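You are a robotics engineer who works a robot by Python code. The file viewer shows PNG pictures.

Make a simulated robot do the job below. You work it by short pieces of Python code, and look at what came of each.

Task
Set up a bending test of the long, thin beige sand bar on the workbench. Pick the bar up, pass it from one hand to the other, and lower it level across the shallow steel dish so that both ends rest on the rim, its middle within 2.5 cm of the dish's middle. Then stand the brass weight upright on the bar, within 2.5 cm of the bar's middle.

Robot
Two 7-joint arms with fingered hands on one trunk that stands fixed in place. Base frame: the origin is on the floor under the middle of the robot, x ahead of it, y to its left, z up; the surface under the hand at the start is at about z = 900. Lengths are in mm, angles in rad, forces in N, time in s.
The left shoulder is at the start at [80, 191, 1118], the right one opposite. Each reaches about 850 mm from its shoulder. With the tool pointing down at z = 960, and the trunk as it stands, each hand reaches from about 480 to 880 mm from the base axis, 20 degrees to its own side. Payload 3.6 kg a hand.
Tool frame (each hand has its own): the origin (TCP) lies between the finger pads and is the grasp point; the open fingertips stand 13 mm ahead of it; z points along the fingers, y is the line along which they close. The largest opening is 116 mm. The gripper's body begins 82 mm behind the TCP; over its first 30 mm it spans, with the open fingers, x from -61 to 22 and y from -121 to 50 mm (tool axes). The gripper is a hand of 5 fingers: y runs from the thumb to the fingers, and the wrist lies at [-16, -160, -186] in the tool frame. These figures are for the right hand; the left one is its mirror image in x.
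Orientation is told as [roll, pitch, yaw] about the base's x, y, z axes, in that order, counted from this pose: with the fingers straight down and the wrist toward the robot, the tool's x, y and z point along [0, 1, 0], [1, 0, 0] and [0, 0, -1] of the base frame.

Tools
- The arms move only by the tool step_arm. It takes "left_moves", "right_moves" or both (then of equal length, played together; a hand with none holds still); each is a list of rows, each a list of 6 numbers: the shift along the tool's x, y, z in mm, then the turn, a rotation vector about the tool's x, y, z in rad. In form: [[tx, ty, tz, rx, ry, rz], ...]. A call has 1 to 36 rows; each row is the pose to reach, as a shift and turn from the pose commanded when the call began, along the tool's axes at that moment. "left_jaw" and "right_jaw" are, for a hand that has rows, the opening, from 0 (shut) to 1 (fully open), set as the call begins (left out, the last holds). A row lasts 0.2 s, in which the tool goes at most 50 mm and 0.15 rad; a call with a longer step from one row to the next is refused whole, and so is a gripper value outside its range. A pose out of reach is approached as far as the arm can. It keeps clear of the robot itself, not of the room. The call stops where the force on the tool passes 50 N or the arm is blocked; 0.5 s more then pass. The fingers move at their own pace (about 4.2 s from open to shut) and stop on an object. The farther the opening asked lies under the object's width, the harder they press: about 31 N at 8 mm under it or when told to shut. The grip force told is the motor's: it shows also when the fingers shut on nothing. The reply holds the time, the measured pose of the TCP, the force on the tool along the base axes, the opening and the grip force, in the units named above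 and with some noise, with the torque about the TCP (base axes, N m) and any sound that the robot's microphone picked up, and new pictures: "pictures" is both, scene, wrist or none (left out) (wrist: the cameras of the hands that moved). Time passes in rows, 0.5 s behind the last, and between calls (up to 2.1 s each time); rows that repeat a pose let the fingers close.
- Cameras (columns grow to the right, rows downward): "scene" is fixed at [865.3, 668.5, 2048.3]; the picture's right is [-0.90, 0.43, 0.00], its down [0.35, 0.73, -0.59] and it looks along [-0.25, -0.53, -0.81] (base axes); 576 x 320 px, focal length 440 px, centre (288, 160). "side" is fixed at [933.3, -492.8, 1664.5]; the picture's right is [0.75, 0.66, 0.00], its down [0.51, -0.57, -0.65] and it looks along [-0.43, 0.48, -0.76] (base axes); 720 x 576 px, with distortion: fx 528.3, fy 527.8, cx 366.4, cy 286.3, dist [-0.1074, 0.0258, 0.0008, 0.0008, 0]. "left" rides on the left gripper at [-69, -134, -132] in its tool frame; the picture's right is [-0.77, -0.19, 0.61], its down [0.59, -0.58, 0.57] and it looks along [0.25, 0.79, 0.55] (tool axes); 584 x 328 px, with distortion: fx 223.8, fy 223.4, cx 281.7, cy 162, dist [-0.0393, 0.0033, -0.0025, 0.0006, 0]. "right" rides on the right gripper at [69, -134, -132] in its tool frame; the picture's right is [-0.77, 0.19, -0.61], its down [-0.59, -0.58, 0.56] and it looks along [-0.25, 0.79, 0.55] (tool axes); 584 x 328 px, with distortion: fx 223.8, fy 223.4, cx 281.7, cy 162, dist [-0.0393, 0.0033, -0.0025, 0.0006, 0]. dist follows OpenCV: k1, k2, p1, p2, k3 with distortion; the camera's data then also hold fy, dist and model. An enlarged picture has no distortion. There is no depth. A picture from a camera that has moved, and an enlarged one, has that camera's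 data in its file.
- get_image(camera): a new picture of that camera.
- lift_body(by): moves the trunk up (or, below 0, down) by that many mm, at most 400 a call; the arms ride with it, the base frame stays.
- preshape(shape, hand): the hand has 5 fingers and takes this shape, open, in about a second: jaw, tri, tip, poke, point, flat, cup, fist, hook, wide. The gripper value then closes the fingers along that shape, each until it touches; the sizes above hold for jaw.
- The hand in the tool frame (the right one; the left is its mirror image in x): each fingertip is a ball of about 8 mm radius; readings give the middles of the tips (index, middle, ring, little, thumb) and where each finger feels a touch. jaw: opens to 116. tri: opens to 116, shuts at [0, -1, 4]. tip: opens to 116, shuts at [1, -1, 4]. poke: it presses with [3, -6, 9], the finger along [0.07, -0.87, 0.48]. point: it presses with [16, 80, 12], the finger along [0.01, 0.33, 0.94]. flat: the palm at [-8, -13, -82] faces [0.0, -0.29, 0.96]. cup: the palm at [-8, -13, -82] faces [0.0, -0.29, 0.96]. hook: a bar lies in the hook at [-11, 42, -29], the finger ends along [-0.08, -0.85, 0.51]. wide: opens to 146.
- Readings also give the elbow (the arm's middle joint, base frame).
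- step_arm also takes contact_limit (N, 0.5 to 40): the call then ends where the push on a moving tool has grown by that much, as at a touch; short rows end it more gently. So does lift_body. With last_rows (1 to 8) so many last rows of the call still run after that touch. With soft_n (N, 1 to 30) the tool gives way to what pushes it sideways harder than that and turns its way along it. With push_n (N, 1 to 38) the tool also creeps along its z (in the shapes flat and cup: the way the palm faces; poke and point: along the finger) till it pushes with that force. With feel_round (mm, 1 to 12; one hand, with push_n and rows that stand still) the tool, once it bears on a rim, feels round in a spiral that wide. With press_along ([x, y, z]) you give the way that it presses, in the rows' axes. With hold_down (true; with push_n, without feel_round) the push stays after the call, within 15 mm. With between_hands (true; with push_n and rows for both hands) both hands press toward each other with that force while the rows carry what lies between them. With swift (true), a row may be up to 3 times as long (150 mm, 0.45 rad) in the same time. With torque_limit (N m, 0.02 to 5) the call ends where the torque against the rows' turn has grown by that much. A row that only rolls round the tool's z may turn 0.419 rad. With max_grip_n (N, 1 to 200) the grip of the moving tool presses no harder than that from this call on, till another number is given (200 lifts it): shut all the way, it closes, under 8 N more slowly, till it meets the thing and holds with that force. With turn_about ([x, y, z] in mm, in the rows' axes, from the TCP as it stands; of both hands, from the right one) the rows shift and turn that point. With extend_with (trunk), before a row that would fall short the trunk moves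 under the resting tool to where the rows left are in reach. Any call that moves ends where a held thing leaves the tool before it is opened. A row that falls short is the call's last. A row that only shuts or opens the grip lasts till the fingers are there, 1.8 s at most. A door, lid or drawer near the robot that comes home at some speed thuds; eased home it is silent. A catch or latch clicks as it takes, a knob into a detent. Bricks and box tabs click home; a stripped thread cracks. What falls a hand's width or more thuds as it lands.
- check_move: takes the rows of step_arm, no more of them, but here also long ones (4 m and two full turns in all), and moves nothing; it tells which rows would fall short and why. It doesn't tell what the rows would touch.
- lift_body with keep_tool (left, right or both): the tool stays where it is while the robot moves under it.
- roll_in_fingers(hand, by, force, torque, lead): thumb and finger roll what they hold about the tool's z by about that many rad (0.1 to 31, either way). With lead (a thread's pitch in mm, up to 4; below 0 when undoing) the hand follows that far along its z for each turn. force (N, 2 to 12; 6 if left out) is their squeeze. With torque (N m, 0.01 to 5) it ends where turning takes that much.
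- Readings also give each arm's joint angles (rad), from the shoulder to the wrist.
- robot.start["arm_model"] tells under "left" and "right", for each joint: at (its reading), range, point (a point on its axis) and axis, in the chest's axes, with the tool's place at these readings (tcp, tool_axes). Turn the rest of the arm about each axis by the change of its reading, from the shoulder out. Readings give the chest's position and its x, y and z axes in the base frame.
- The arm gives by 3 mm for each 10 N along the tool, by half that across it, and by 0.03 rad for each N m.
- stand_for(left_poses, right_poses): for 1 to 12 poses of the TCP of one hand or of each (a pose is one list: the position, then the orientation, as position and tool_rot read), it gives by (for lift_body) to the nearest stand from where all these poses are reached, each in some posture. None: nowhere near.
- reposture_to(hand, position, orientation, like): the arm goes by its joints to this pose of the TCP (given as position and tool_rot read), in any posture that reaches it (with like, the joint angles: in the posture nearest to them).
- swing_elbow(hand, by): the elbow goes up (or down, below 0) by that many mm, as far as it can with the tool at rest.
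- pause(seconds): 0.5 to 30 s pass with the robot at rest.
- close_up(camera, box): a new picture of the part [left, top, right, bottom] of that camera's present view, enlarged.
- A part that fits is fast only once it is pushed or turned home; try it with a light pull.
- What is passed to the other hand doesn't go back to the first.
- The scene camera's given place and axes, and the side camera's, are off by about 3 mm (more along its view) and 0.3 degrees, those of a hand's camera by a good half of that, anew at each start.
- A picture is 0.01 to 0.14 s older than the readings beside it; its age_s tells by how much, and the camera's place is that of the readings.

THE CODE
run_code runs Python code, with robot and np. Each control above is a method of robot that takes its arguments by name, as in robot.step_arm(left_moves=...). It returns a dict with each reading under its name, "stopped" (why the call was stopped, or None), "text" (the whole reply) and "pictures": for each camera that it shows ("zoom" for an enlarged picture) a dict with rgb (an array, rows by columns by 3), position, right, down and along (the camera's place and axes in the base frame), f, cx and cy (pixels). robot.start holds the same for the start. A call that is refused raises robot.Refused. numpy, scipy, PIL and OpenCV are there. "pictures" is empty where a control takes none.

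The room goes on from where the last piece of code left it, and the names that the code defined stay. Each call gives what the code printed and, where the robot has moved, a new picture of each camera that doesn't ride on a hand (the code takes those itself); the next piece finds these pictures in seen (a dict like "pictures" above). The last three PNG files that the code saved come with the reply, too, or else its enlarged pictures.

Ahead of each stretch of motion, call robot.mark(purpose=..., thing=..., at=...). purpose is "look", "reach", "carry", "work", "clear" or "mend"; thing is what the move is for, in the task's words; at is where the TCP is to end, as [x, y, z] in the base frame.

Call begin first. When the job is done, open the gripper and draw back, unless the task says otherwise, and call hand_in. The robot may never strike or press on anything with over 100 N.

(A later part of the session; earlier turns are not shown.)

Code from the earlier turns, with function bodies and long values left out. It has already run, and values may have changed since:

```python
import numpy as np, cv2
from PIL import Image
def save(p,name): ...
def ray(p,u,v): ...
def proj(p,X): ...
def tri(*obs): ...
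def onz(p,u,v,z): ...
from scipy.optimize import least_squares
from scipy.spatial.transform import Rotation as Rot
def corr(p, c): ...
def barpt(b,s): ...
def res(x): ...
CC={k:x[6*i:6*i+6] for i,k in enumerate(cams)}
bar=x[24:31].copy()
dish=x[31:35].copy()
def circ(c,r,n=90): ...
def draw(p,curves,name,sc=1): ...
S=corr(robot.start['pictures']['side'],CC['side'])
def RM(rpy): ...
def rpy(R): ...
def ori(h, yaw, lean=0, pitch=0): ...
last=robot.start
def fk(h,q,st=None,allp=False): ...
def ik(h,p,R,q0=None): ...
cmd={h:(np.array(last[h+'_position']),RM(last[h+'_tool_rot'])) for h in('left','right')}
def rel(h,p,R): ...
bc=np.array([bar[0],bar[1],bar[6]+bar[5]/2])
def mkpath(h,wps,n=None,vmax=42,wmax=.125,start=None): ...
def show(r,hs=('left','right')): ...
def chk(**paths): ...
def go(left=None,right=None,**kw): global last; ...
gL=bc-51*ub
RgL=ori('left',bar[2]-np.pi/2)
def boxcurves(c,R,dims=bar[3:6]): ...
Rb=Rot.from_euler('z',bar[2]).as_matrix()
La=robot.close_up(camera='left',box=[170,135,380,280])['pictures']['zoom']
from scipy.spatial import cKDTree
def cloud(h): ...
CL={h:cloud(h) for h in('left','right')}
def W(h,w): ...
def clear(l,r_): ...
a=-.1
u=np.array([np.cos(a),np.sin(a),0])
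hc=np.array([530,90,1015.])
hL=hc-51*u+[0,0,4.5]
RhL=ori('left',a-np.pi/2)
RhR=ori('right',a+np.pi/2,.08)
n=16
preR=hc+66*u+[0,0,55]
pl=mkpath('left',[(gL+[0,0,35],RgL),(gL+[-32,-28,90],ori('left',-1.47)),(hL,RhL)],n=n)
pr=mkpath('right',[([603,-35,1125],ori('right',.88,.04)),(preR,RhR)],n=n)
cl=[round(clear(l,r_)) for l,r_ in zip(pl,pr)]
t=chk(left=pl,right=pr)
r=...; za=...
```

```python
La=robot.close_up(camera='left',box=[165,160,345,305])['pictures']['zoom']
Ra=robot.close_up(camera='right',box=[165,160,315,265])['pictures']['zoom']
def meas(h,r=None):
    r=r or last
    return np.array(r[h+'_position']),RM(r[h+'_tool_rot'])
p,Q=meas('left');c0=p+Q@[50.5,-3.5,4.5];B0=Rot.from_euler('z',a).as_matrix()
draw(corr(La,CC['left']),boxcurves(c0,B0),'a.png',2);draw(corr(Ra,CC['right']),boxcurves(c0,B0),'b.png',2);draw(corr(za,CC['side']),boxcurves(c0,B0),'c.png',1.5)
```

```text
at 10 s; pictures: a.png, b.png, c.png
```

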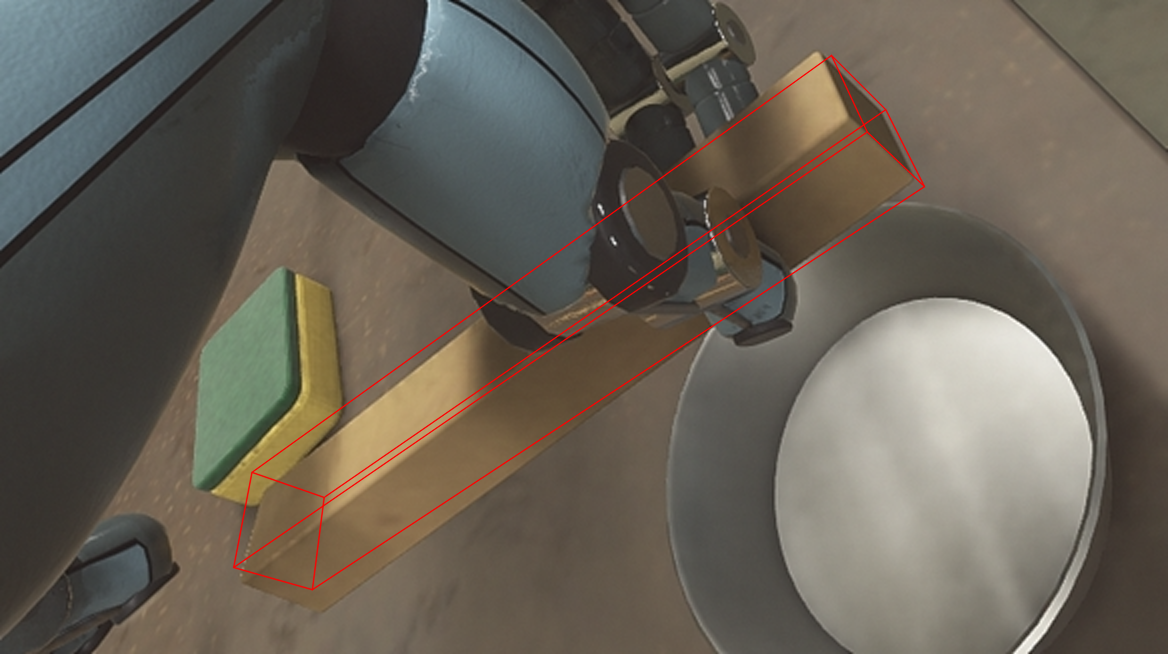

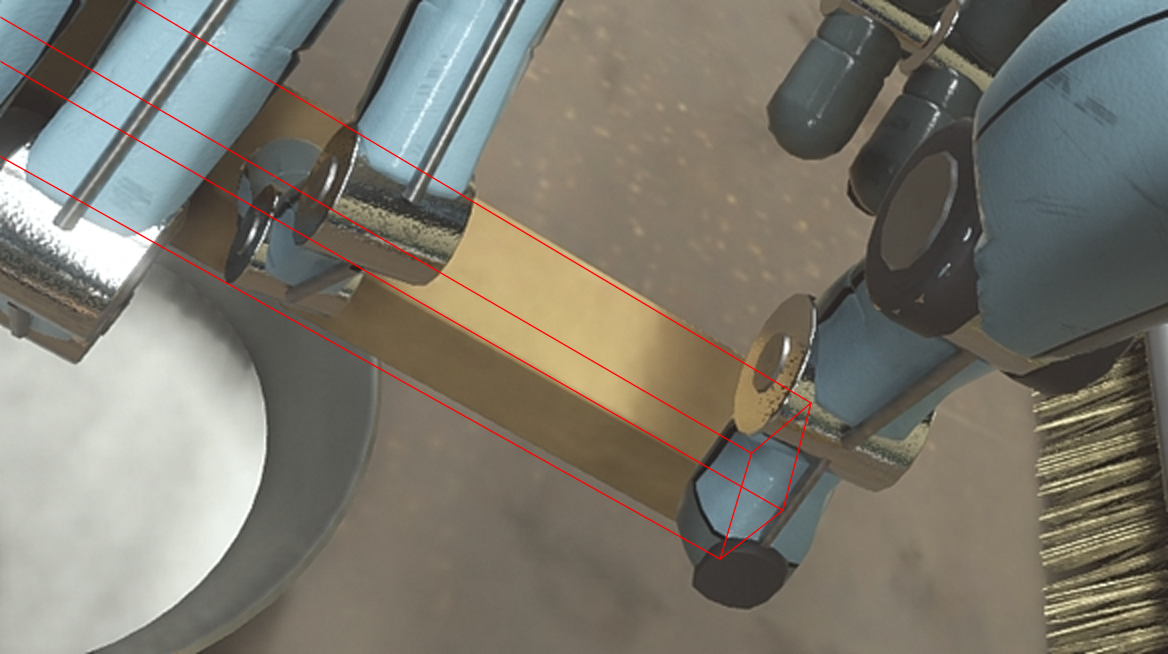

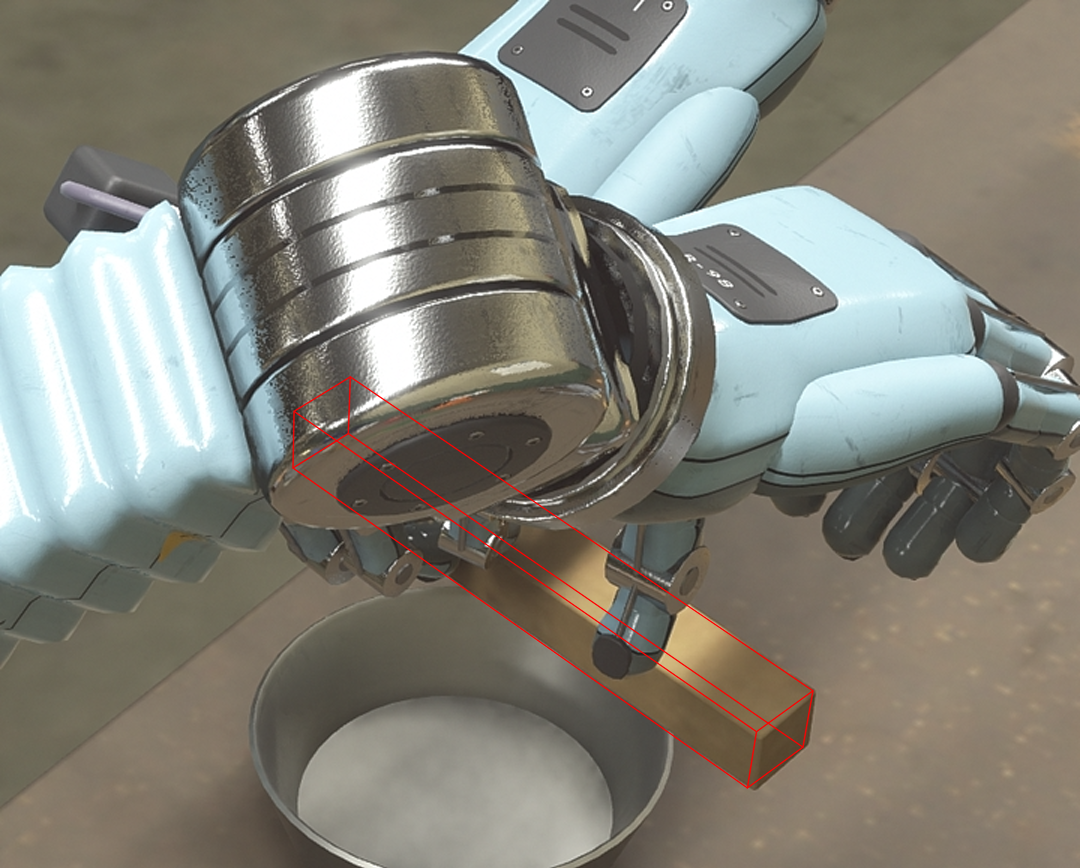

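```python
def fitbar(c0,B0,pts,edges=()):
    D=bar[3:6]/2
    def f(x):
        c=c0+x[:3];B=B0@Rot.from_rotvec(x[3:]).as_matrix();o=[]
        for k,p,sc,s,uv in pts:
            q=corr(p,CC[k]);X=c+B@(D*s);dist=(X-q['position'])@q['along']
            o+=list((proj(q,X)[0]-((np.array(uv)+.5)/sc-.5))*dist/q['f'])
        for k,p,sc,s,uv in edges:
            q=corr(p,CC[k]);O,d=ray(q,*((np.array(uv)+.5)/sc-.5));X=c+B@(D*s);nn=np.cross(d,B[:,0]);o.append((X-O)@nn/np.linalg.norm(nn))
        return np.array(o)
    s=least_squares(f,np.zeros(6));print('res',s.fun)
    return c0+s.x[:3],B0@Rot.from_rotvec(s.x[3:]).as_matrix()
pts=[('left',La,2,(-1,-1,1),(821,50)),('left',La,2,(-1,1,1),(852,123)),('left',La,2,(-1,1,-1),(915,177)),('left',La,2,(1,-1,1),(262,488)),('left',La,2,(1,1,1),(240,584)),('left',La,2,(1,1,-1),(319,613)),
('side',za,1,(1,1,1),(544,461)),('side',za,1,(1,-1,1),(504,490)),('side',za,1,(1,-1,-1),(502,527)),('side',za,1,(1,1,-1),(539,497))]
ed=[('right',Ra,2,(0,1,1),(476,197)),('right',Ra,2,(0,1,1),(735,352)),('right',Ra,2,(0,-1,1),(400,287)),('right',Ra,2,(0,-1,1),(680,452)),('right',Ra,2,(0,-1,-1),(380,353)),('right',Ra,2,(0,-1,-1),(675,518))]
c1,B1=fitbar(c0,B0,pts,ed);print(c0,c1,Rot.from_matrix(B1).as_euler('xyz'))
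c1b,B1b=fitbar(c0,B0,pts[:6]);print(c1b,Rot.from_matrix(B1b).as_euler('xyz'))
draw(corr(La,CC['left']),boxcurves(c1,B1),'a.png',2);draw(corr(Ra,CC['right']),boxcurves(c1,B1),'b.png',2)
```

```text
res [ 0.083 -0.199  0.133 -0.569  0.556  0.379  0.262  0.049  0.027 -0.448  0.217 -0.95   0.456  0.132  1.5    0.697  0.317 -0.43   0.183 -0.525 -0.493
  0.113 -0.106 -0.154  0.142  0.71 ]
[ 529.296   92.026 1016.697] [ 529.379   94.066 1016.879] [ 0.075  0.039 -0.085]
res [-0.147  0.09  -0.022 -0.494  0.228  0.416  0.025  0.546 -0.102 -0.045  0.018 -0.514]
[ 529.937   93.528 1016.22 ] [ 0.075  0.034 -0.078]
at 10 s; pictures: a.png, b.png
```

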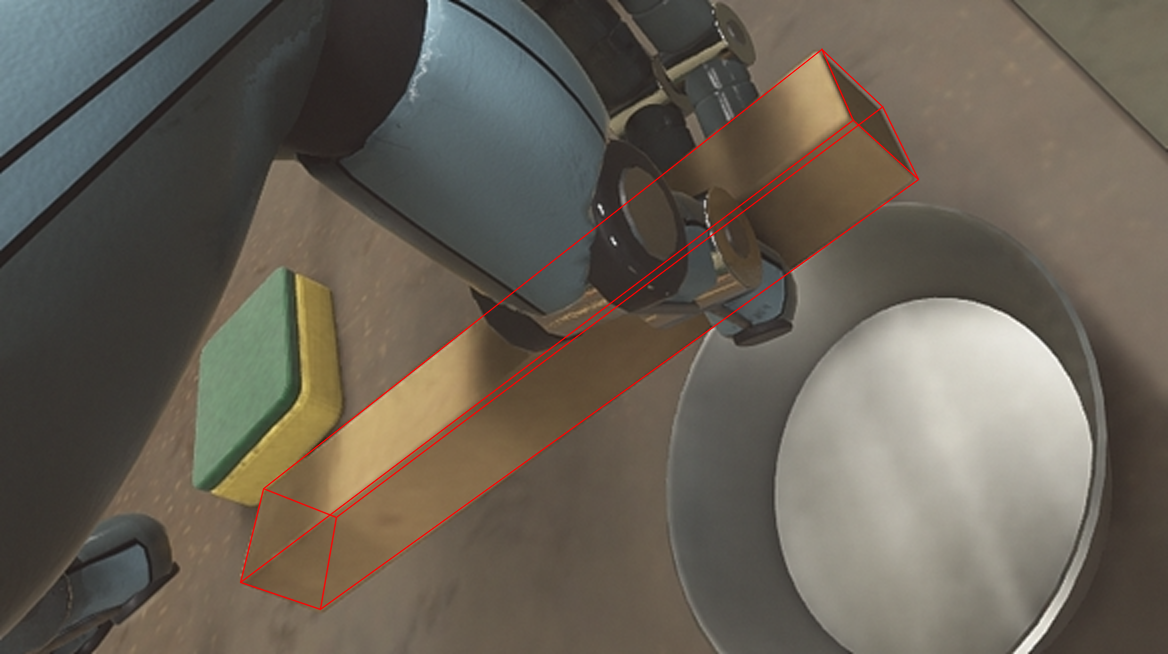

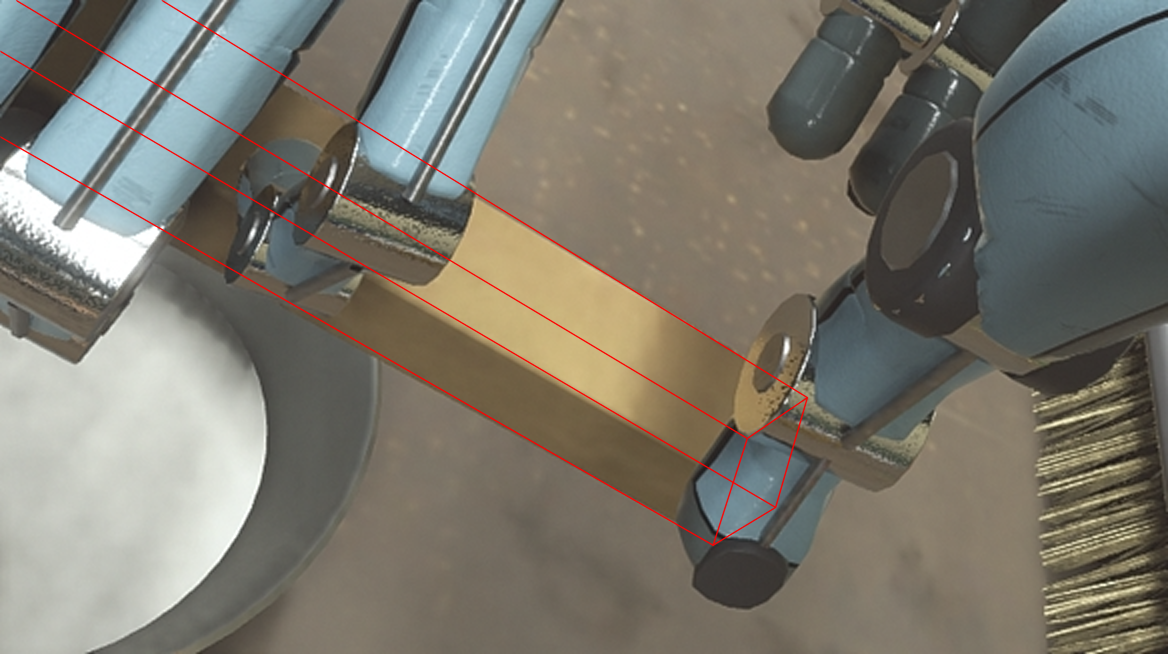

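```python
gR=c1+B1@[43,1.5,5.3];RgR=ori('right',-.075+np.pi/2,.085,pitch=.03)
print(gR,B1.T@RgR)
tgt=gR+[.3,.7,0]
pr=mkpath('right',[(tgt+[5,0,20],RgR),(tgt,RgR)],n=6)
print([round(clear(meas('left'),w)) for w in pr])
t=chk(right=pr);print(t)
if t.startswith('every'):
    robot.mark(purpose='reach',thing='sand bar',at=[float(v) for v in gR])
    r=go(right=pr,right_jaw=.36)
    p,Q=meas('right');print('tcp in bar',B1.T@(p-c1));print((p+np.array(r['right_fingertips'])@Q.T-c1)@B1)
    Ra=robot.close_up(camera='right',box=[170,130,380,280])['pictures']['zoom'];draw(corr(Ra,CC['right']),boxcurves(c1,B1),'b.png',2)
    La=robot.close_up(camera='left',box=[165,160,345,305])['pictures']['zoom'];draw(corr(La,CC['left']),boxcurves(c1,B1),'a.png',2)
```

```text
[ 572.494   91.515 1020.61 ] [[-0.999 -0.011 -0.047]
 [-0.009  0.999 -0.045]
 [ 0.047 -0.045 -0.998]]
[27, 19, 12, 9, 7, 7]
every row is in reach
right fingertips at the last pose, as now bent (base frame): [[565.0, 127.0, 1018.0], [584.0, 125.0, 1018.0], [601.0, 125.0, 1020.0], [620.0, 126.0, 1035.0], [569.0, 54.0, 1016.0]]
stopped None clock 12.2 {}
left {'position': [478.7, 93.9, 1021.1], 'tool_rot': [0.0, -0.001, -1.671], 'wrist_force': [-0.6, 0.4, -1.9], 'moment': [0.01, 0.1, 0.01], 'finger_gap': 10.6, 'grip_force': 19.6, 'shape': 'jaw', 'fingertips': [[-8.1, 13.0, 4.8], [10.1, 13.3, 5.5], [27.3, 13.2, -0.2], [44.1, 9.0, -17.6], [0.1, -20.3, 4.2]], 'touch': [[-9.3, 7.9, 4.3], [8.9, 7.3, 3.9], [27.4, 7.8, -1.3], None, [0.0, -14.7, 4.0]], 'joint angles': [1.052, 0.86, -0.216, 1.702, 1.878, -1.688, -0.691], 'elbow': [320.1, 375.0, 1030.0]}
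   cmd [ 479.255   95.092 1019.5  ] [ 0.     0.    -1.671]
right {'position': [571.0, 90.1, 1022.1], 'tool_rot': [0.086, -0.028, 1.491], 'wrist_force': [0.2, -0.1, -0.8], 'moment': [-0.03, -0.03, -0.01], 'finger_gap': 43.0, 'grip_force': 0.0, 'shape': 'jaw', 'fingertips': [[8.9, 28.3, 4.7], [-10.6, 28.5, 4.0], [-27.4, 29.8, -0.6], [-44.0, 32.3, -14.6], [0.0, -28.9, 4.6]], 'joint angles': [1.405, 0.503, -0.538, 1.258, 1.648, -1.421, -0.55], 'elbow': [388.2, -240.9, 1068.7]}
   cmd [ 572.794   92.215 1020.61 ] [ 0.085 -0.03   1.496]
[46.9, 0.1, 1117.5]
tcp in bar [41.574  0.075  6.847]
[[ 32.295  28.09    1.257]
 [ 51.804  28.394   1.016]
 [ 68.796  29.97    4.744]
 [ 86.027  33.186  17.804]
 [ 41.525 -29.009   3.609]]
at 12 s; pictures: scene, side, b.png, a.png
```

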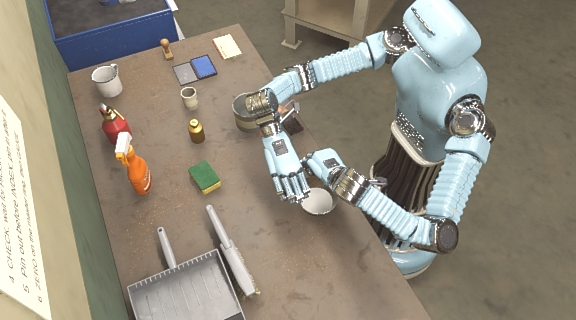

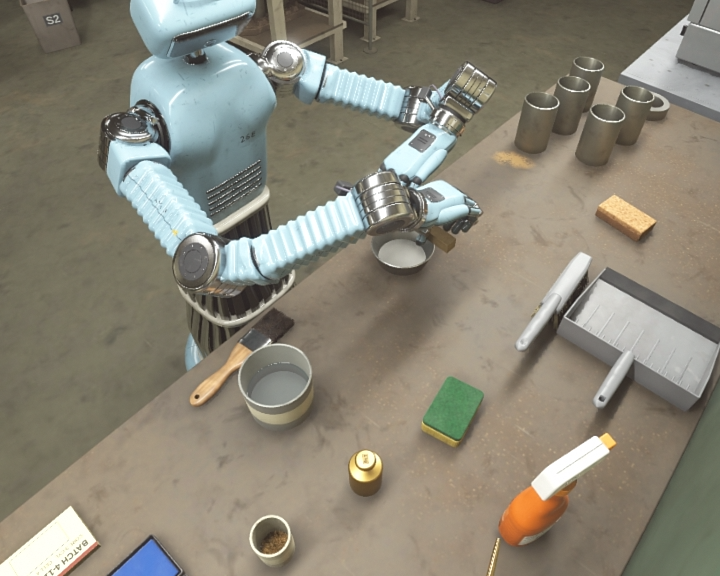

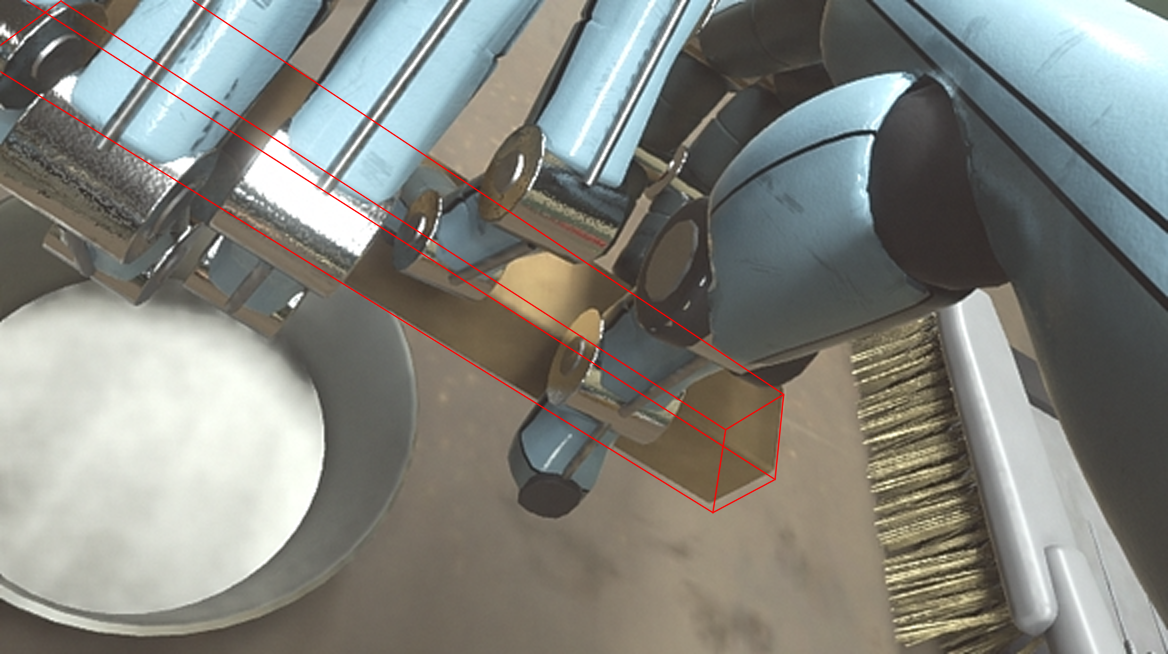

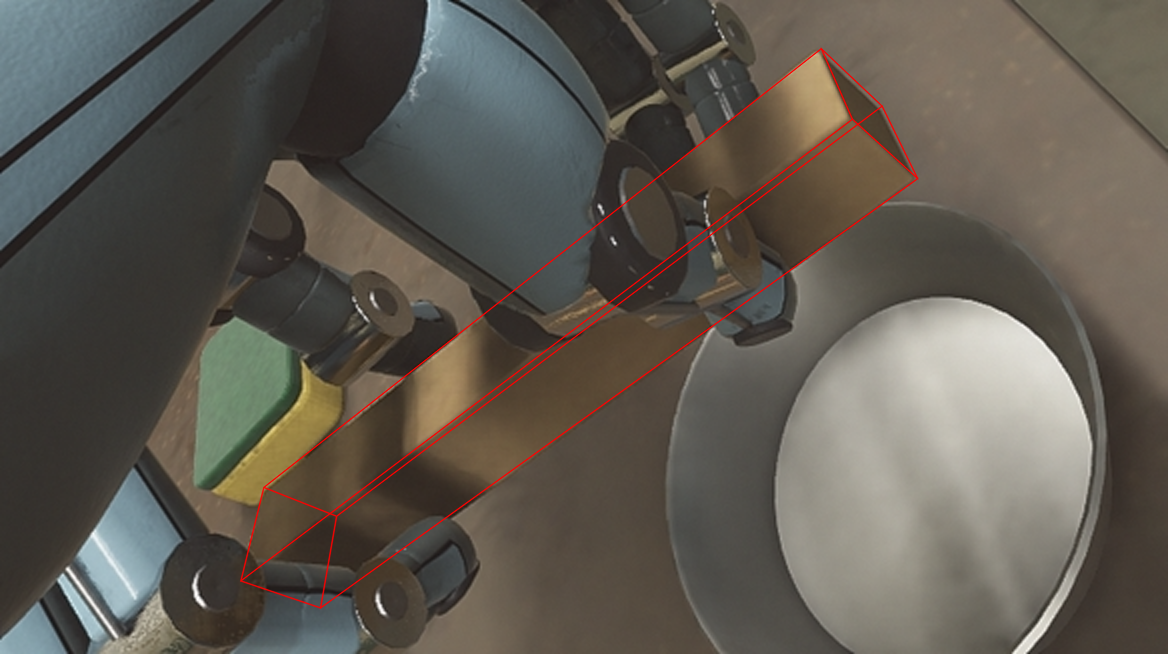

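```python
tgt2=tgt+[0,1.2,-.6]
r=go(right=[(tgt2,RgR)]*2,right_jaw=0,max_grip_n=20)
p,Q=meas('right');print('tcp in bar',B1.T@(p-c1));print((p+np.array(r['right_fingertips'])@Q.T-c1)@B1)
Ra=robot.close_up(camera='right',box=[170,130,380,280])['pictures']['zoom'];draw(corr(Ra,CC['right']),boxcurves(c1,B1),'b.png',2)
La=robot.close_up(camera='left',box=[165,160,345,305])['pictures']['zoom'];draw(corr(La,CC['left']),boxcurves(c1,B1),'a.png',2)
```

```text
stopped None clock 13.1 {}
left {'position': [478.9, 93.9, 1021.3], 'tool_rot': [0.0, -0.001, -1.669], 'wrist_force': [-0.5, 0.3, 0.1], 'moment': [-0.04, 0.02, 0.0], 'finger_gap': 10.6, 'grip_force': 19.7, 'shape': 'jaw', 'fingertips': [[-8.1, 13.0, 4.8], [10.1, 13.3, 5.5], [27.3, 13.2, -0.2], [44.1, 9.0, -17.6], [0.1, -20.3, 4.2]], 'touch': [[-8.9, 8.5, 4.8], [8.7, 7.0, 4.8], [27.2, 6.9, -1.1], None, [0.3, -15.3, 3.9]], 'joint angles': [1.052, 0.86, -0.215, 1.702, 1.878, -1.688, -0.689], 'elbow': [320.1, 375.0, 1030.0]}
   cmd [ 479.255   95.092 1019.5  ] [ 0.     0.    -1.671]
right {'position': [570.7, 91.4, 1021.3], 'tool_rot': [0.086, -0.028, 1.491], 'wrist_force': [-0.9, 0.1, -0.7], 'moment': [0.01, -0.03, 0.03], 'finger_gap': 22.3, 'grip_force': 0.0, 'shape': 'jaw', 'fingertips': [[8.4, 17.6, 4.6], [-9.6, 18.6, 4.6], [-27.8, 19.7, 0.3], [-43.8, 21.6, -17.4], [0.0, -20.0, 4.8]], 'touch': [[8.1, 10.4, 4.8], [-9.9, 11.7, 5.1], None, None, [2.2, -12.2, -4.7]], 'joint angles': [1.407, 0.501, -0.538, 1.255, 1.648, -1.421, -0.55], 'elbow': [392.2, -238.7, 1067.5]}
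   cmd [ 572.794   93.415 1020.01 ] [ 0.085 -0.03   1.496]
[46.9, 0.1, 1117.5]
tcp in bar [41.196  1.281  5.939]
[[ 32.484  18.615   0.926]
 [ 50.458  19.679   0.021]
 [ 68.835  21.046   3.392]
 [ 85.645  23.835  20.2  ]
 [ 41.086 -18.922   2.086]]
at 13 s; pictures: scene, side, b.png, a.png
```

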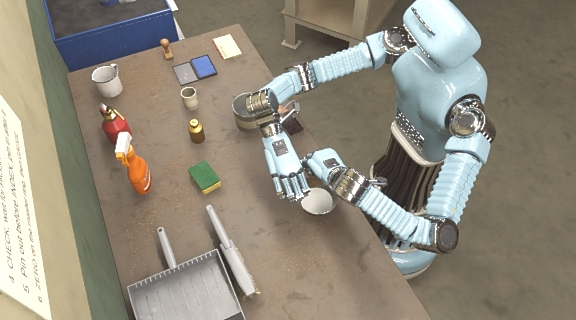

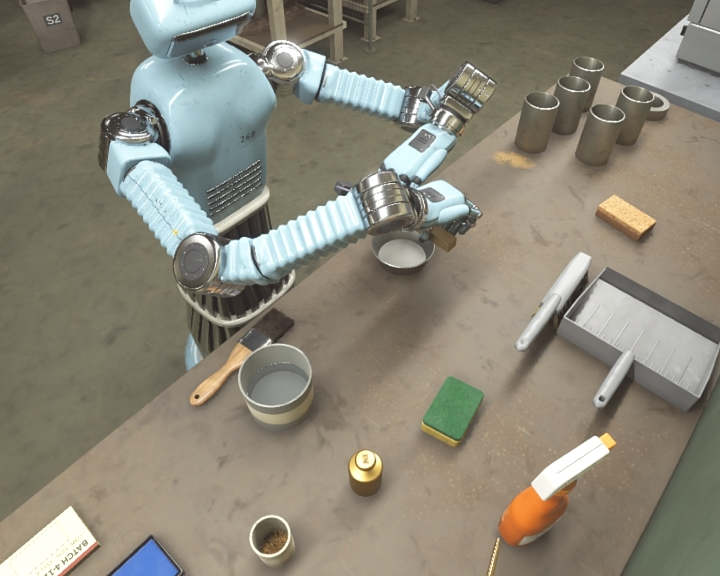

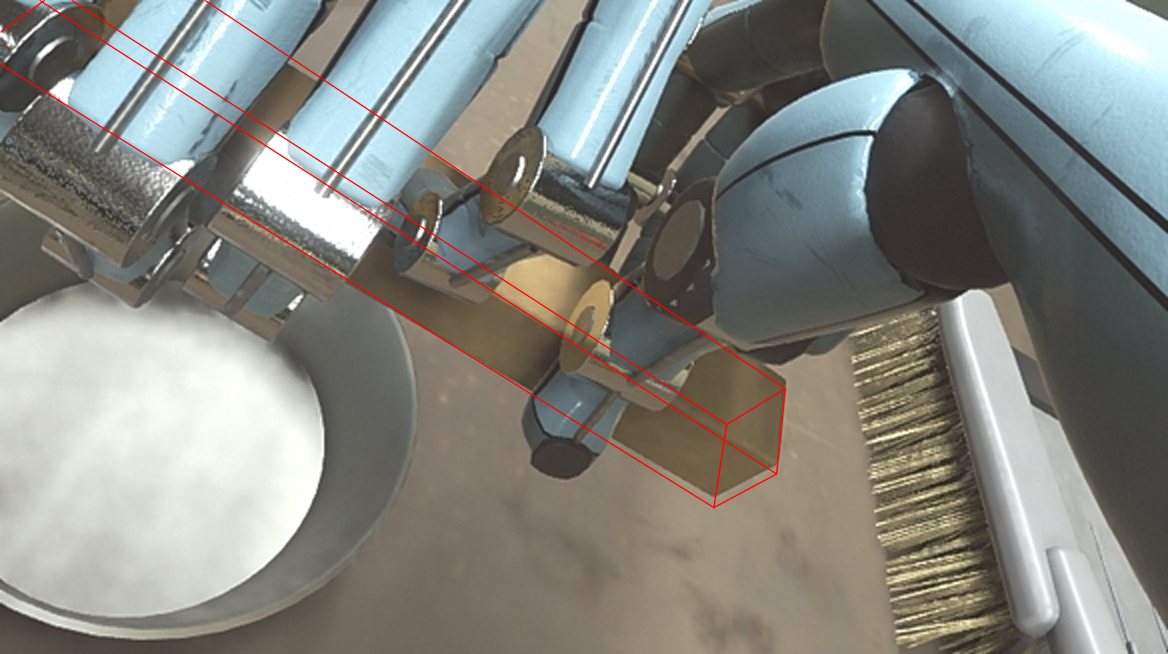

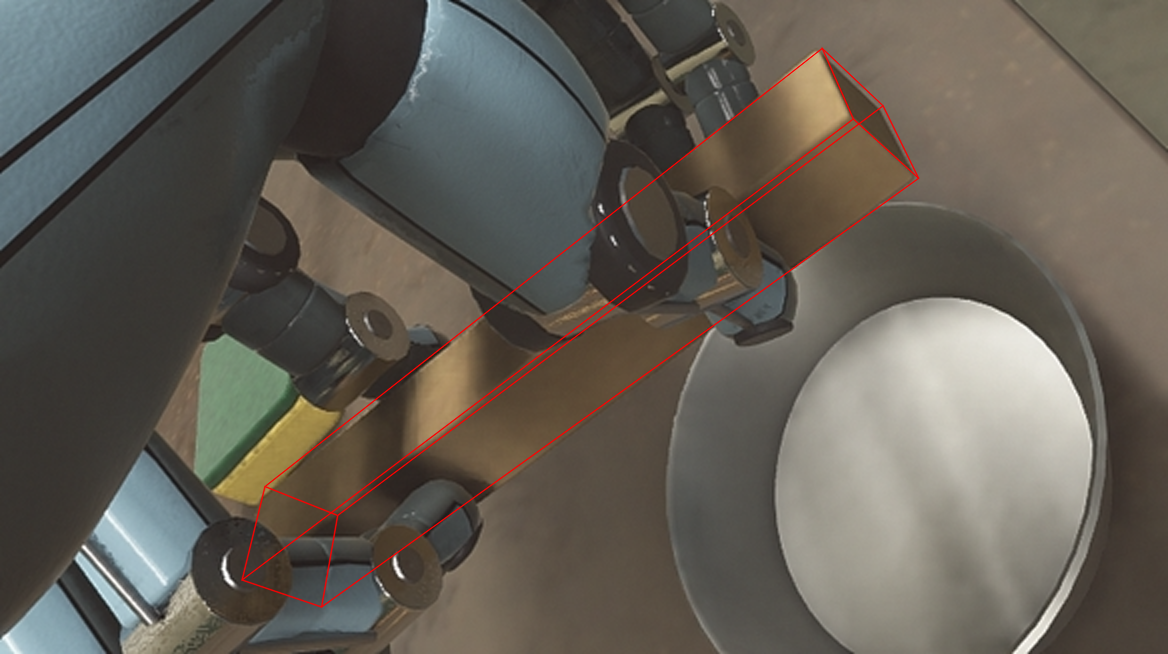

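```python
r=go(right=[(tgt2,RgR)],right_jaw=0,max_grip_n=20)
p,Q=meas('right');print('tcp in bar',B1.T@(p-c1));print((p+np.array(r['right_fingertips'])@Q.T-c1)@B1)
Ra=robot.close_up(camera='right',box=[170,130,380,280])['pictures']['zoom'];draw(corr(Ra,CC['right']),boxcurves(c1,B1),'b.png',2)
La=robot.close_up(camera='left',box=[165,160,345,305])['pictures']['zoom'];draw(corr(La,CC['left']),boxcurves(c1,B1),'a.png',2)
```

```text
stopped None clock 13.8 {}
left {'position': [478.9, 94.0, 1021.6], 'tool_rot': [0.002, -0.003, -1.671], 'wrist_force': [1.0, 1.9, 0.1], 'mean force': [0.01, 0.11, -0.96], 'moment': [-0.04, 0.02, -0.04], 'finger_gap': 10.5, 'grip_force': 20.3, 'shape': 'jaw', 'fingertips': [[-8.1, 13.0, 4.8], [10.1, 13.3, 5.5], [27.3, 13.2, -0.2], [44.1, 9.0, -17.6], [0.1, -20.3, 4.2]], 'touch': [[-9.3, 7.2, 3.6], [10.7, 7.3, 3.6], [26.6, 6.9, -1.0], None, [0.5, -14.6, 4.0]], 'joint angles': [1.052, 0.86, -0.215, 1.702, 1.878, -1.688, -0.691], 'elbow': [320.1, 375.0, 1030.0]}
   cmd [ 479.255   95.092 1019.5  ] [ 0.     0.    -1.671]
right {'position': [570.7, 91.2, 1020.9], 'tool_rot': [0.086, -0.03, 1.493], 'wrist_force': [0.0, -0.6, 0.4], 'mean force': [0.08, -0.64, 0.11], 'moment': [0.09, -0.07, 0.09], 'finger_gap': 20.0, 'grip_force': 19.8, 'shape': 'jaw', 'fingertips': [[7.7, 14.7, 4.2], [-9.7, 17.3, 4.3], [-26.8, 16.2, -0.6], [-44.7, 15.8, -16.9], [-0.1, -16.4, 4.5]], 'touch': [[7.8, 10.6, 3.4], [-10.0, 11.4, 3.6], [-27.3, 11.1, -1.1], None, [0.2, -12.5, 4.6]], 'joint angles': [1.405, 0.501, -0.538, 1.255, 1.648, -1.421, -0.553], 'elbow': [390.6, -240.5, 1067.6]}
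   cmd [ 572.794   93.415 1020.01 ] [ 0.085 -0.03   1.496]
[46.9, 0.1, 1117.5]
tcp in bar [41.229  1.053  5.556]
[[ 33.221  15.503   1.074]
 [ 50.576  18.197   0.025]
 [ 67.897  17.418   4.145]
 [ 86.555  17.86   19.571]
 [ 41.245 -15.533   1.797]]
at 14 s; pictures: scene, side, b.png, a.png
```

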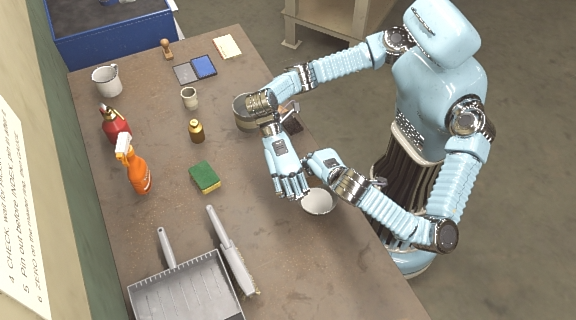

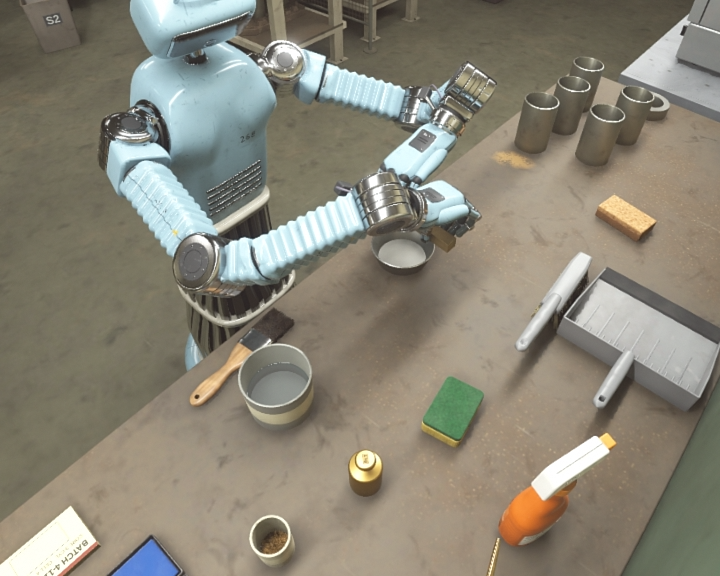

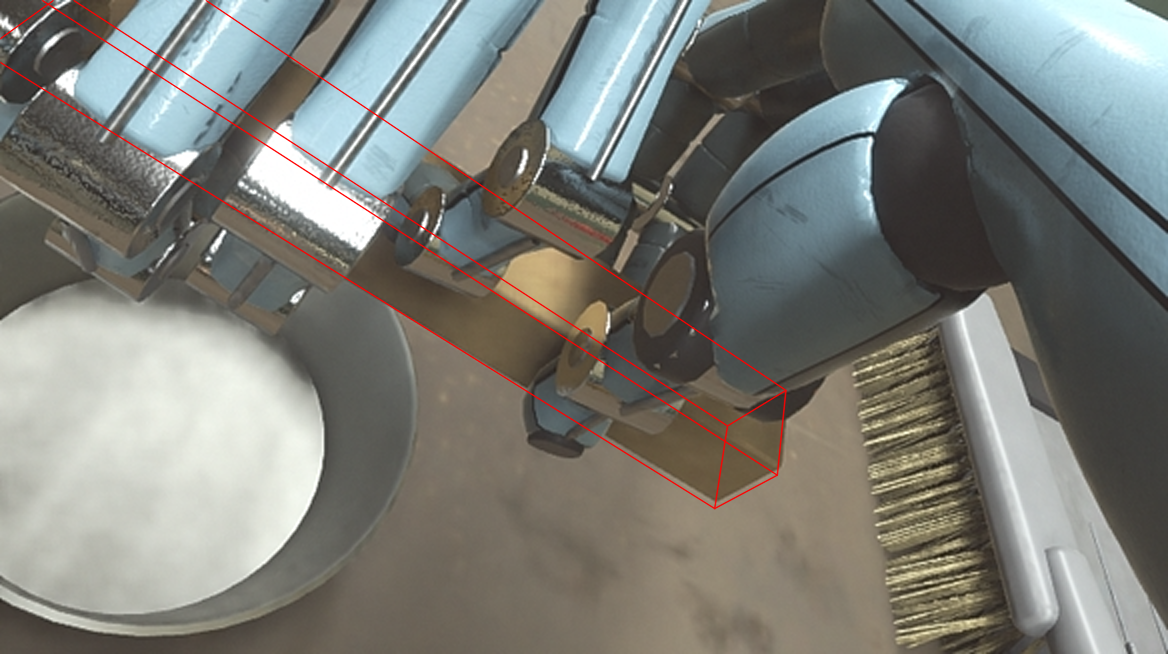

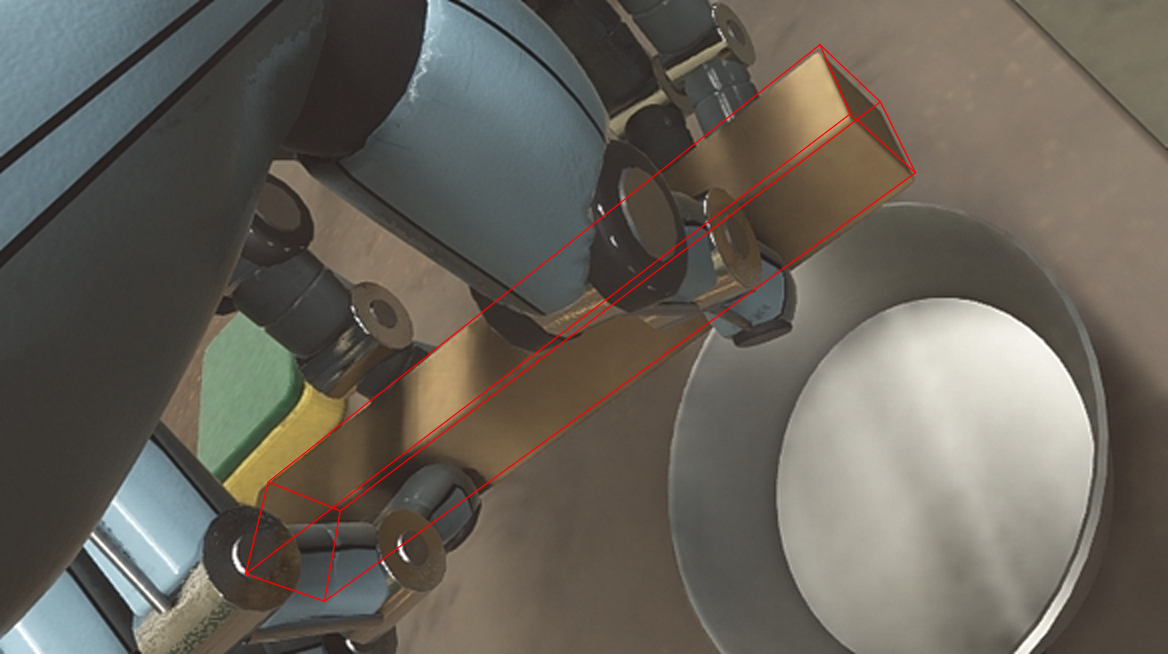

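```python
park=np.array([480,320,1100.]);Rpark=ori('left',-1.0)
pl=mkpath('left',[(hL+[-18,2,38],RhL),(hL+[-28,50,68],ori('left',-1.6)),(park,Rpark)],n=12)
ap=-.06;Bp=Rot.from_euler('z',ap).as_matrix();cp=np.array([dish[0],dish[1],dish[2]+bar[5]/2])
def carry_to(c_now,B_now,c_to,B_to,h='right'):
    T=B_to@B_now.T;return c_to+T@(cmd[h][0]-c_now),T@cmd[h][1]
hov=carry_to(c1,B1@Rot.from_euler('x',-.04).as_matrix(),cp+[0,0,20],Bp)
pr=[cmd['right']]*5+mkpath('right',[hov],n=7)
print([round(clear(l,r_)) for l,r_ in zip(pl,pr)],hov[0],rpy(hov[1]))
t=chk(left=pl,right=pr);print(t)
if t.startswith('every'):
    robot.mark(purpose='clear',thing='sand bar',at=[float(v) for v in park])
    r=go(left=[cmd['left']],left_jaw=.42)
    if not r['stopped'] and r['left_finger_gap']>38 and r['right_grip_force']>15:
        robot.mark(purpose='carry',thing='sand bar',at=[float(v) for v in hov[0]-[0,0,20]])
        r=go(left=pl,right=pr,left_jaw=1,pictures='wrist')
Ra=robot.close_up(camera='right',box=[150,90,380,270])['pictures']['zoom'];draw(corr(Ra,CC['right']),[],'b.png',2)
za=robot.close_up(camera='side',box=[345,185,465,281])['pictures']['zoom'];draw(za,[],'a.png',1.5)
draw(robot.get_image(camera='left')['pictures']['left'],[],'c.png',2)
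```

```text
[12, 24, 38, 41, 38, 30, 17, 22, 41, 52, 56, 57] [545.814  97.877 969.751] [0.047 0.005 1.522]
every row is in reach
left fingertips at the last pose, as now bent (base frame): [[480.0, 303.0, 1096.0], [495.0, 313.0, 1096.0], [509.0, 322.0, 1102.0], [521.0, 335.0, 1118.0], [469.0, 336.0, 1097.0]]
right fingertips at the last pose, as now bent (base frame): [[537.0, 113.0, 967.0], [555.0, 113.0, 966.0], [572.0, 111.0, 970.0], [590.0, 110.0, 986.0], [544.0, 80.0, 966.0]]
stopped None clock 15.3 {}
left {'position': [478.8, 93.8, 1021.6], 'tool_rot': [0.002, -0.001, -1.671], 'wrist_force': [0.1, -0.1, 0.6], 'mean force': [-0.08, 0.39, -0.13], 'moment': [0.01, 0.01, 0.01], 'finger_gap': 47.6, 'grip_force': 0.1, 'shape': 'jaw', 'fingertips': [[-9.3, 31.7, 4.8], [8.7, 32.3, 4.2], [26.6, 32.7, 0.1], [44.3, 35.3, -17.2], [0.3, -31.8, 4.7]], 'joint angles': [1.052, 0.86, -0.215, 1.703, 1.878, -1.688, -0.691], 'elbow': [320.1, 375.0, 1030.0]}
   cmd [ 479.255   95.092 1019.5  ] [ 0.     0.    -1.671]
right {'position': [570.4, 91.8, 1021.0], 'tool_rot': [0.085, -0.03, 1.493], 'wrist_force': [0.1, 0.1, 0.4], 'mean force': [0.19, -0.48, 0.09], 'moment': [0.0, -0.02, 0.0], 'finger_gap': 19.9, 'grip_force': 20.2, 'shape': 'jaw', 'fingertips': [[7.7, 14.7, 4.2], [-10.3, 16.5, 4.3], [-26.8, 16.2, -0.6], [-44.7, 15.8, -16.9], [-0.1, -16.4, 4.5]], 'touch': [[8.1, 11.5, 3.8], [-9.7, 11.2, 3.6], [-27.2, 10.0, -1.5], None, [0.0, -11.1, 4.7]], 'joint angles': [1.405, 0.499, -0.538, 1.258, 1.648, -1.419, -0.552], 'elbow': [390.6, -240.5, 1067.6]}
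   cmd [ 572.794   93.415 1020.01 ] [ 0.085 -0.03   1.496]
[46.9, 0.1, 1117.5]
stopped None clock 18.6 {}
left {'position': [478.8, 319.2, 1100.9], 'tool_rot': [0.003, -0.003, -1.004], 'wrist_force': [0.2, 0.1, 1.1], 'moment': [0.0, -0.01, 0.03], 'finger_gap': 114.5, 'grip_force': 0.0, 'shape': 'jaw', 'fingertips': [[-9.0, 64.4, 4.6], [10.5, 65.3, 4.6], [26.4, 66.2, -0.2], [43.6, 66.3, -19.9], [0.5, -66.4, 3.8]], 'joint angles': [0.698, 1.365, 0.236, 1.613, 1.969, -1.641, -0.543], 'elbow': [190.7, 485.0, 1093.2]}
   cmd [ 480.  320. 1100.] [ 0.  0. -1.]
right {'position': [543.9, 97.5, 973.3], 'tool_rot': [0.052, 0.007, 1.522], 'wrist_force': [0.7, 0.7, 0.8], 'moment': [0.01, -0.07, 0.0], 'finger_gap': 19.9, 'grip_force': 19.7, 'shape': 'jaw', 'fingertips': [[7.7, 14.7, 4.2], [-10.3, 16.5, 4.3], [-26.8, 16.2, -0.6], [-44.1, 16.5, -16.4], [-0.1, -16.4, 4.5]], 'touch': [[8.3, 10.8, 3.2], [-10.1, 11.3, 3.6], [-26.9, 9.4, -0.9], None, [-0.1, -11.6, 5.0]], 'joint angles': [1.302, 0.518, -0.602, 1.422, 1.593, -1.354, -0.524], 'elbow': [378.6, -257.5, 1041.4]}
   cmd [545.814  97.877 969.751] [0.047 0.005 1.522]
[46.9, 0.3, 1117.5]
at 19 s; pictures: scene, side, b.png, a.png, c.png
```

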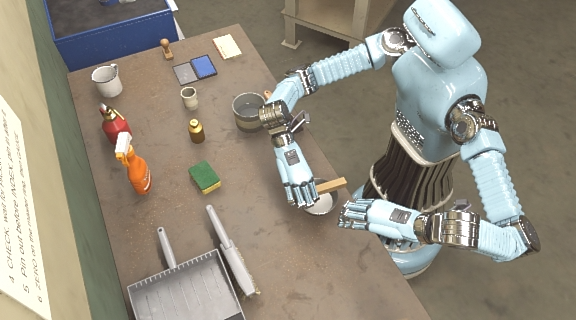

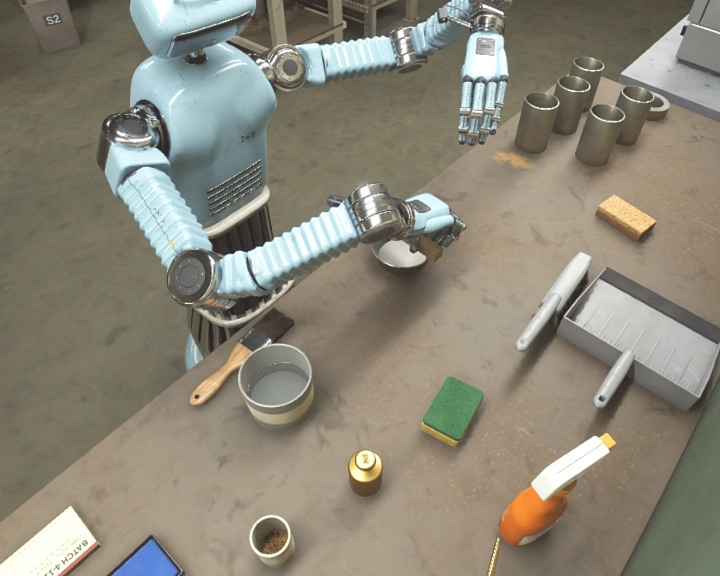

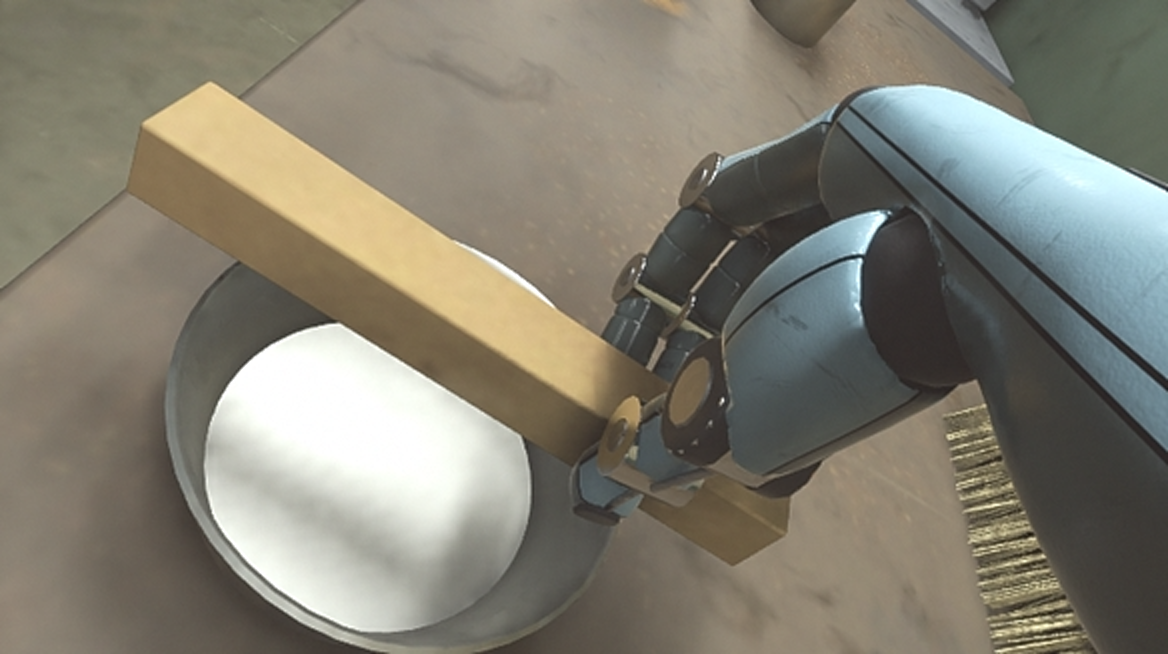

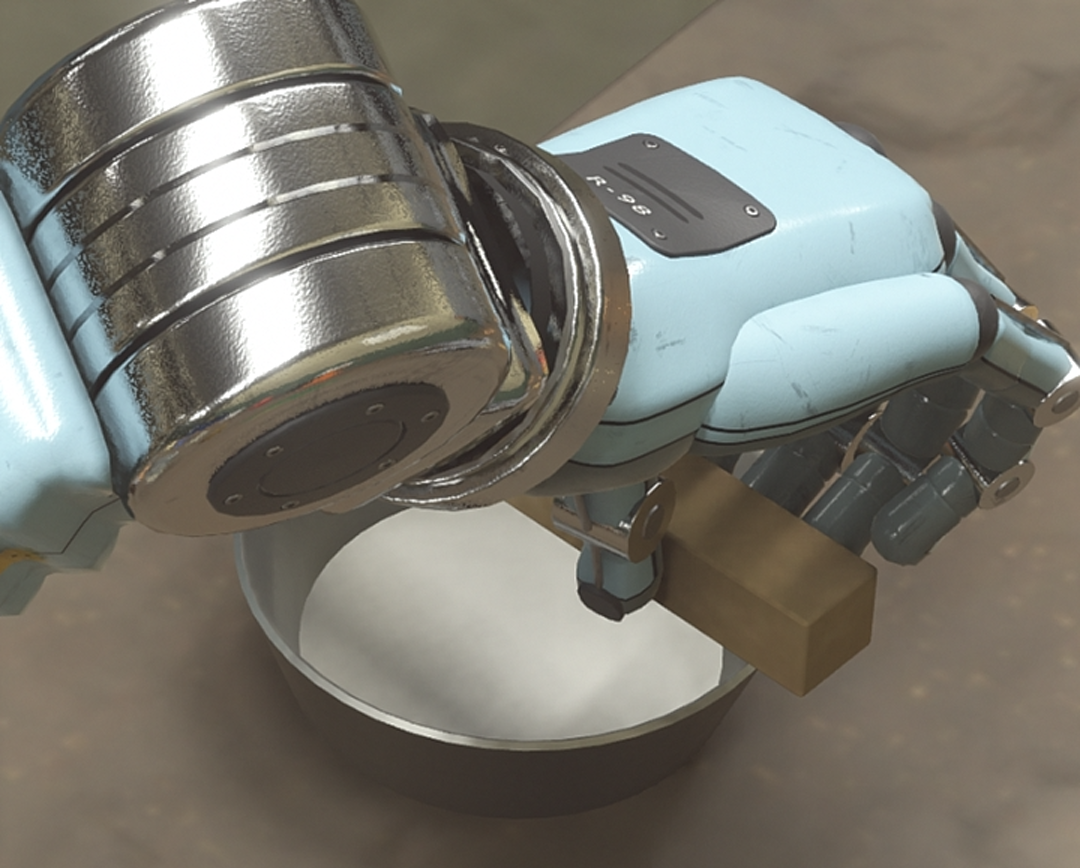

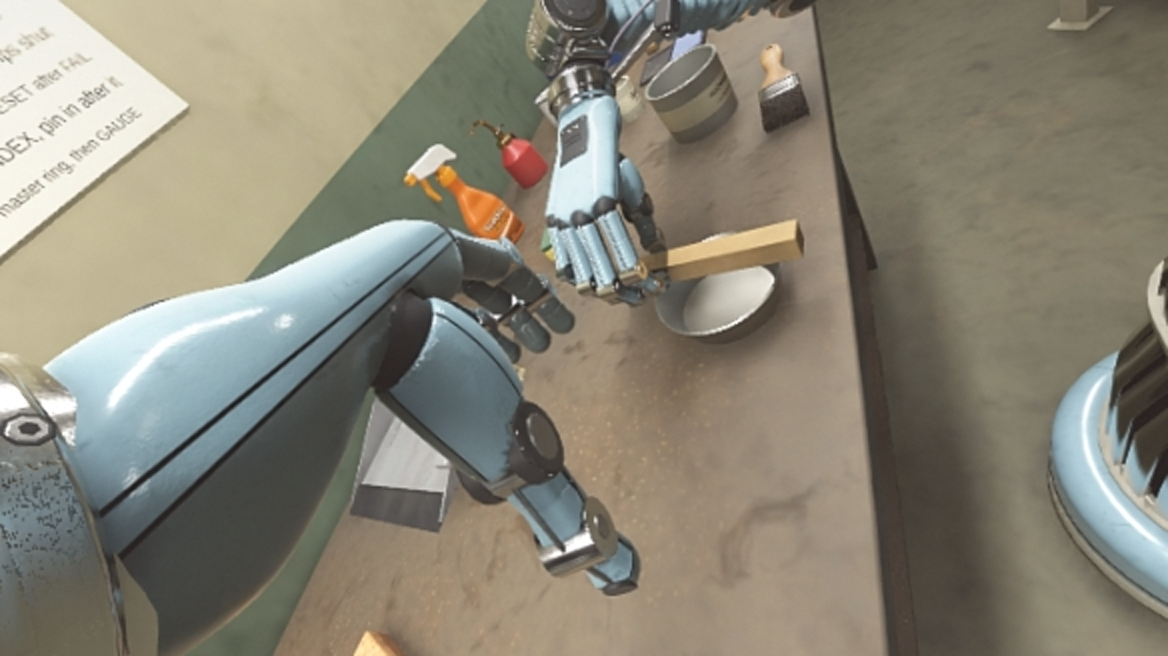

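```python
La=robot.close_up(camera='left',box=[300,100,420,180])['pictures']['zoom']
sa=robot.close_up(camera='scene',box=[275,162,365,222])['pictures']['zoom']
pts=[('right',Ra,2,(-1,1,1),(210,80)),('right',Ra,2,(-1,-1,1),(140,124)),('right',Ra,2,(-1,-1,-1),(125,191)),('right',Ra,2,(1,-1,-1),(733,567)),('right',Ra,2,(1,-1,1),(787,535)),
('side',za,1.5,(1,1,1),(877,568)),('side',za,1.5,(1,-1,1),(808,625)),('side',za,1.5,(1,-1,-1),(803,698)),('side',za,1.5,(1,1,-1),(870,641))]
c2,B2=fitbar(cp+[0,0,22],Bp,pts);print(c2,Rot.from_matrix(B2).as_euler('xyz'))
c2b,B2b=fitbar(cp+[0,0,22],Bp,pts[:5]);print(c2b,Rot.from_matrix(B2b).as_euler('xyz'))
cv=boxcurves(c2,B2)+[circ(dish[:3],dish[3])]
draw(corr(La,CC['left']),cv,'a.png',2);draw(corr(Ra,CC['right']),cv,'b.png',2);draw(corr(sa,CC['scene']),cv,'c.png',2)
```

```text
res [-0.19   0.454 -0.12  -0.06  -0.009 -0.519  0.427  0.011 -0.361  0.174  0.368  0.38  -0.163  0.01  -0.31  -0.432  0.416 -0.019]
[502.986 100.151 965.212] [ 0.021 -0.036 -0.085]
res [-0.062  0.286  0.208  0.079 -0.232 -0.383  0.333 -0.186 -0.247  0.204]
[503.905  99.887 965.402] [ 0.015 -0.014 -0.065]
at 19 s; pictures: a.png, b.png, c.png
```

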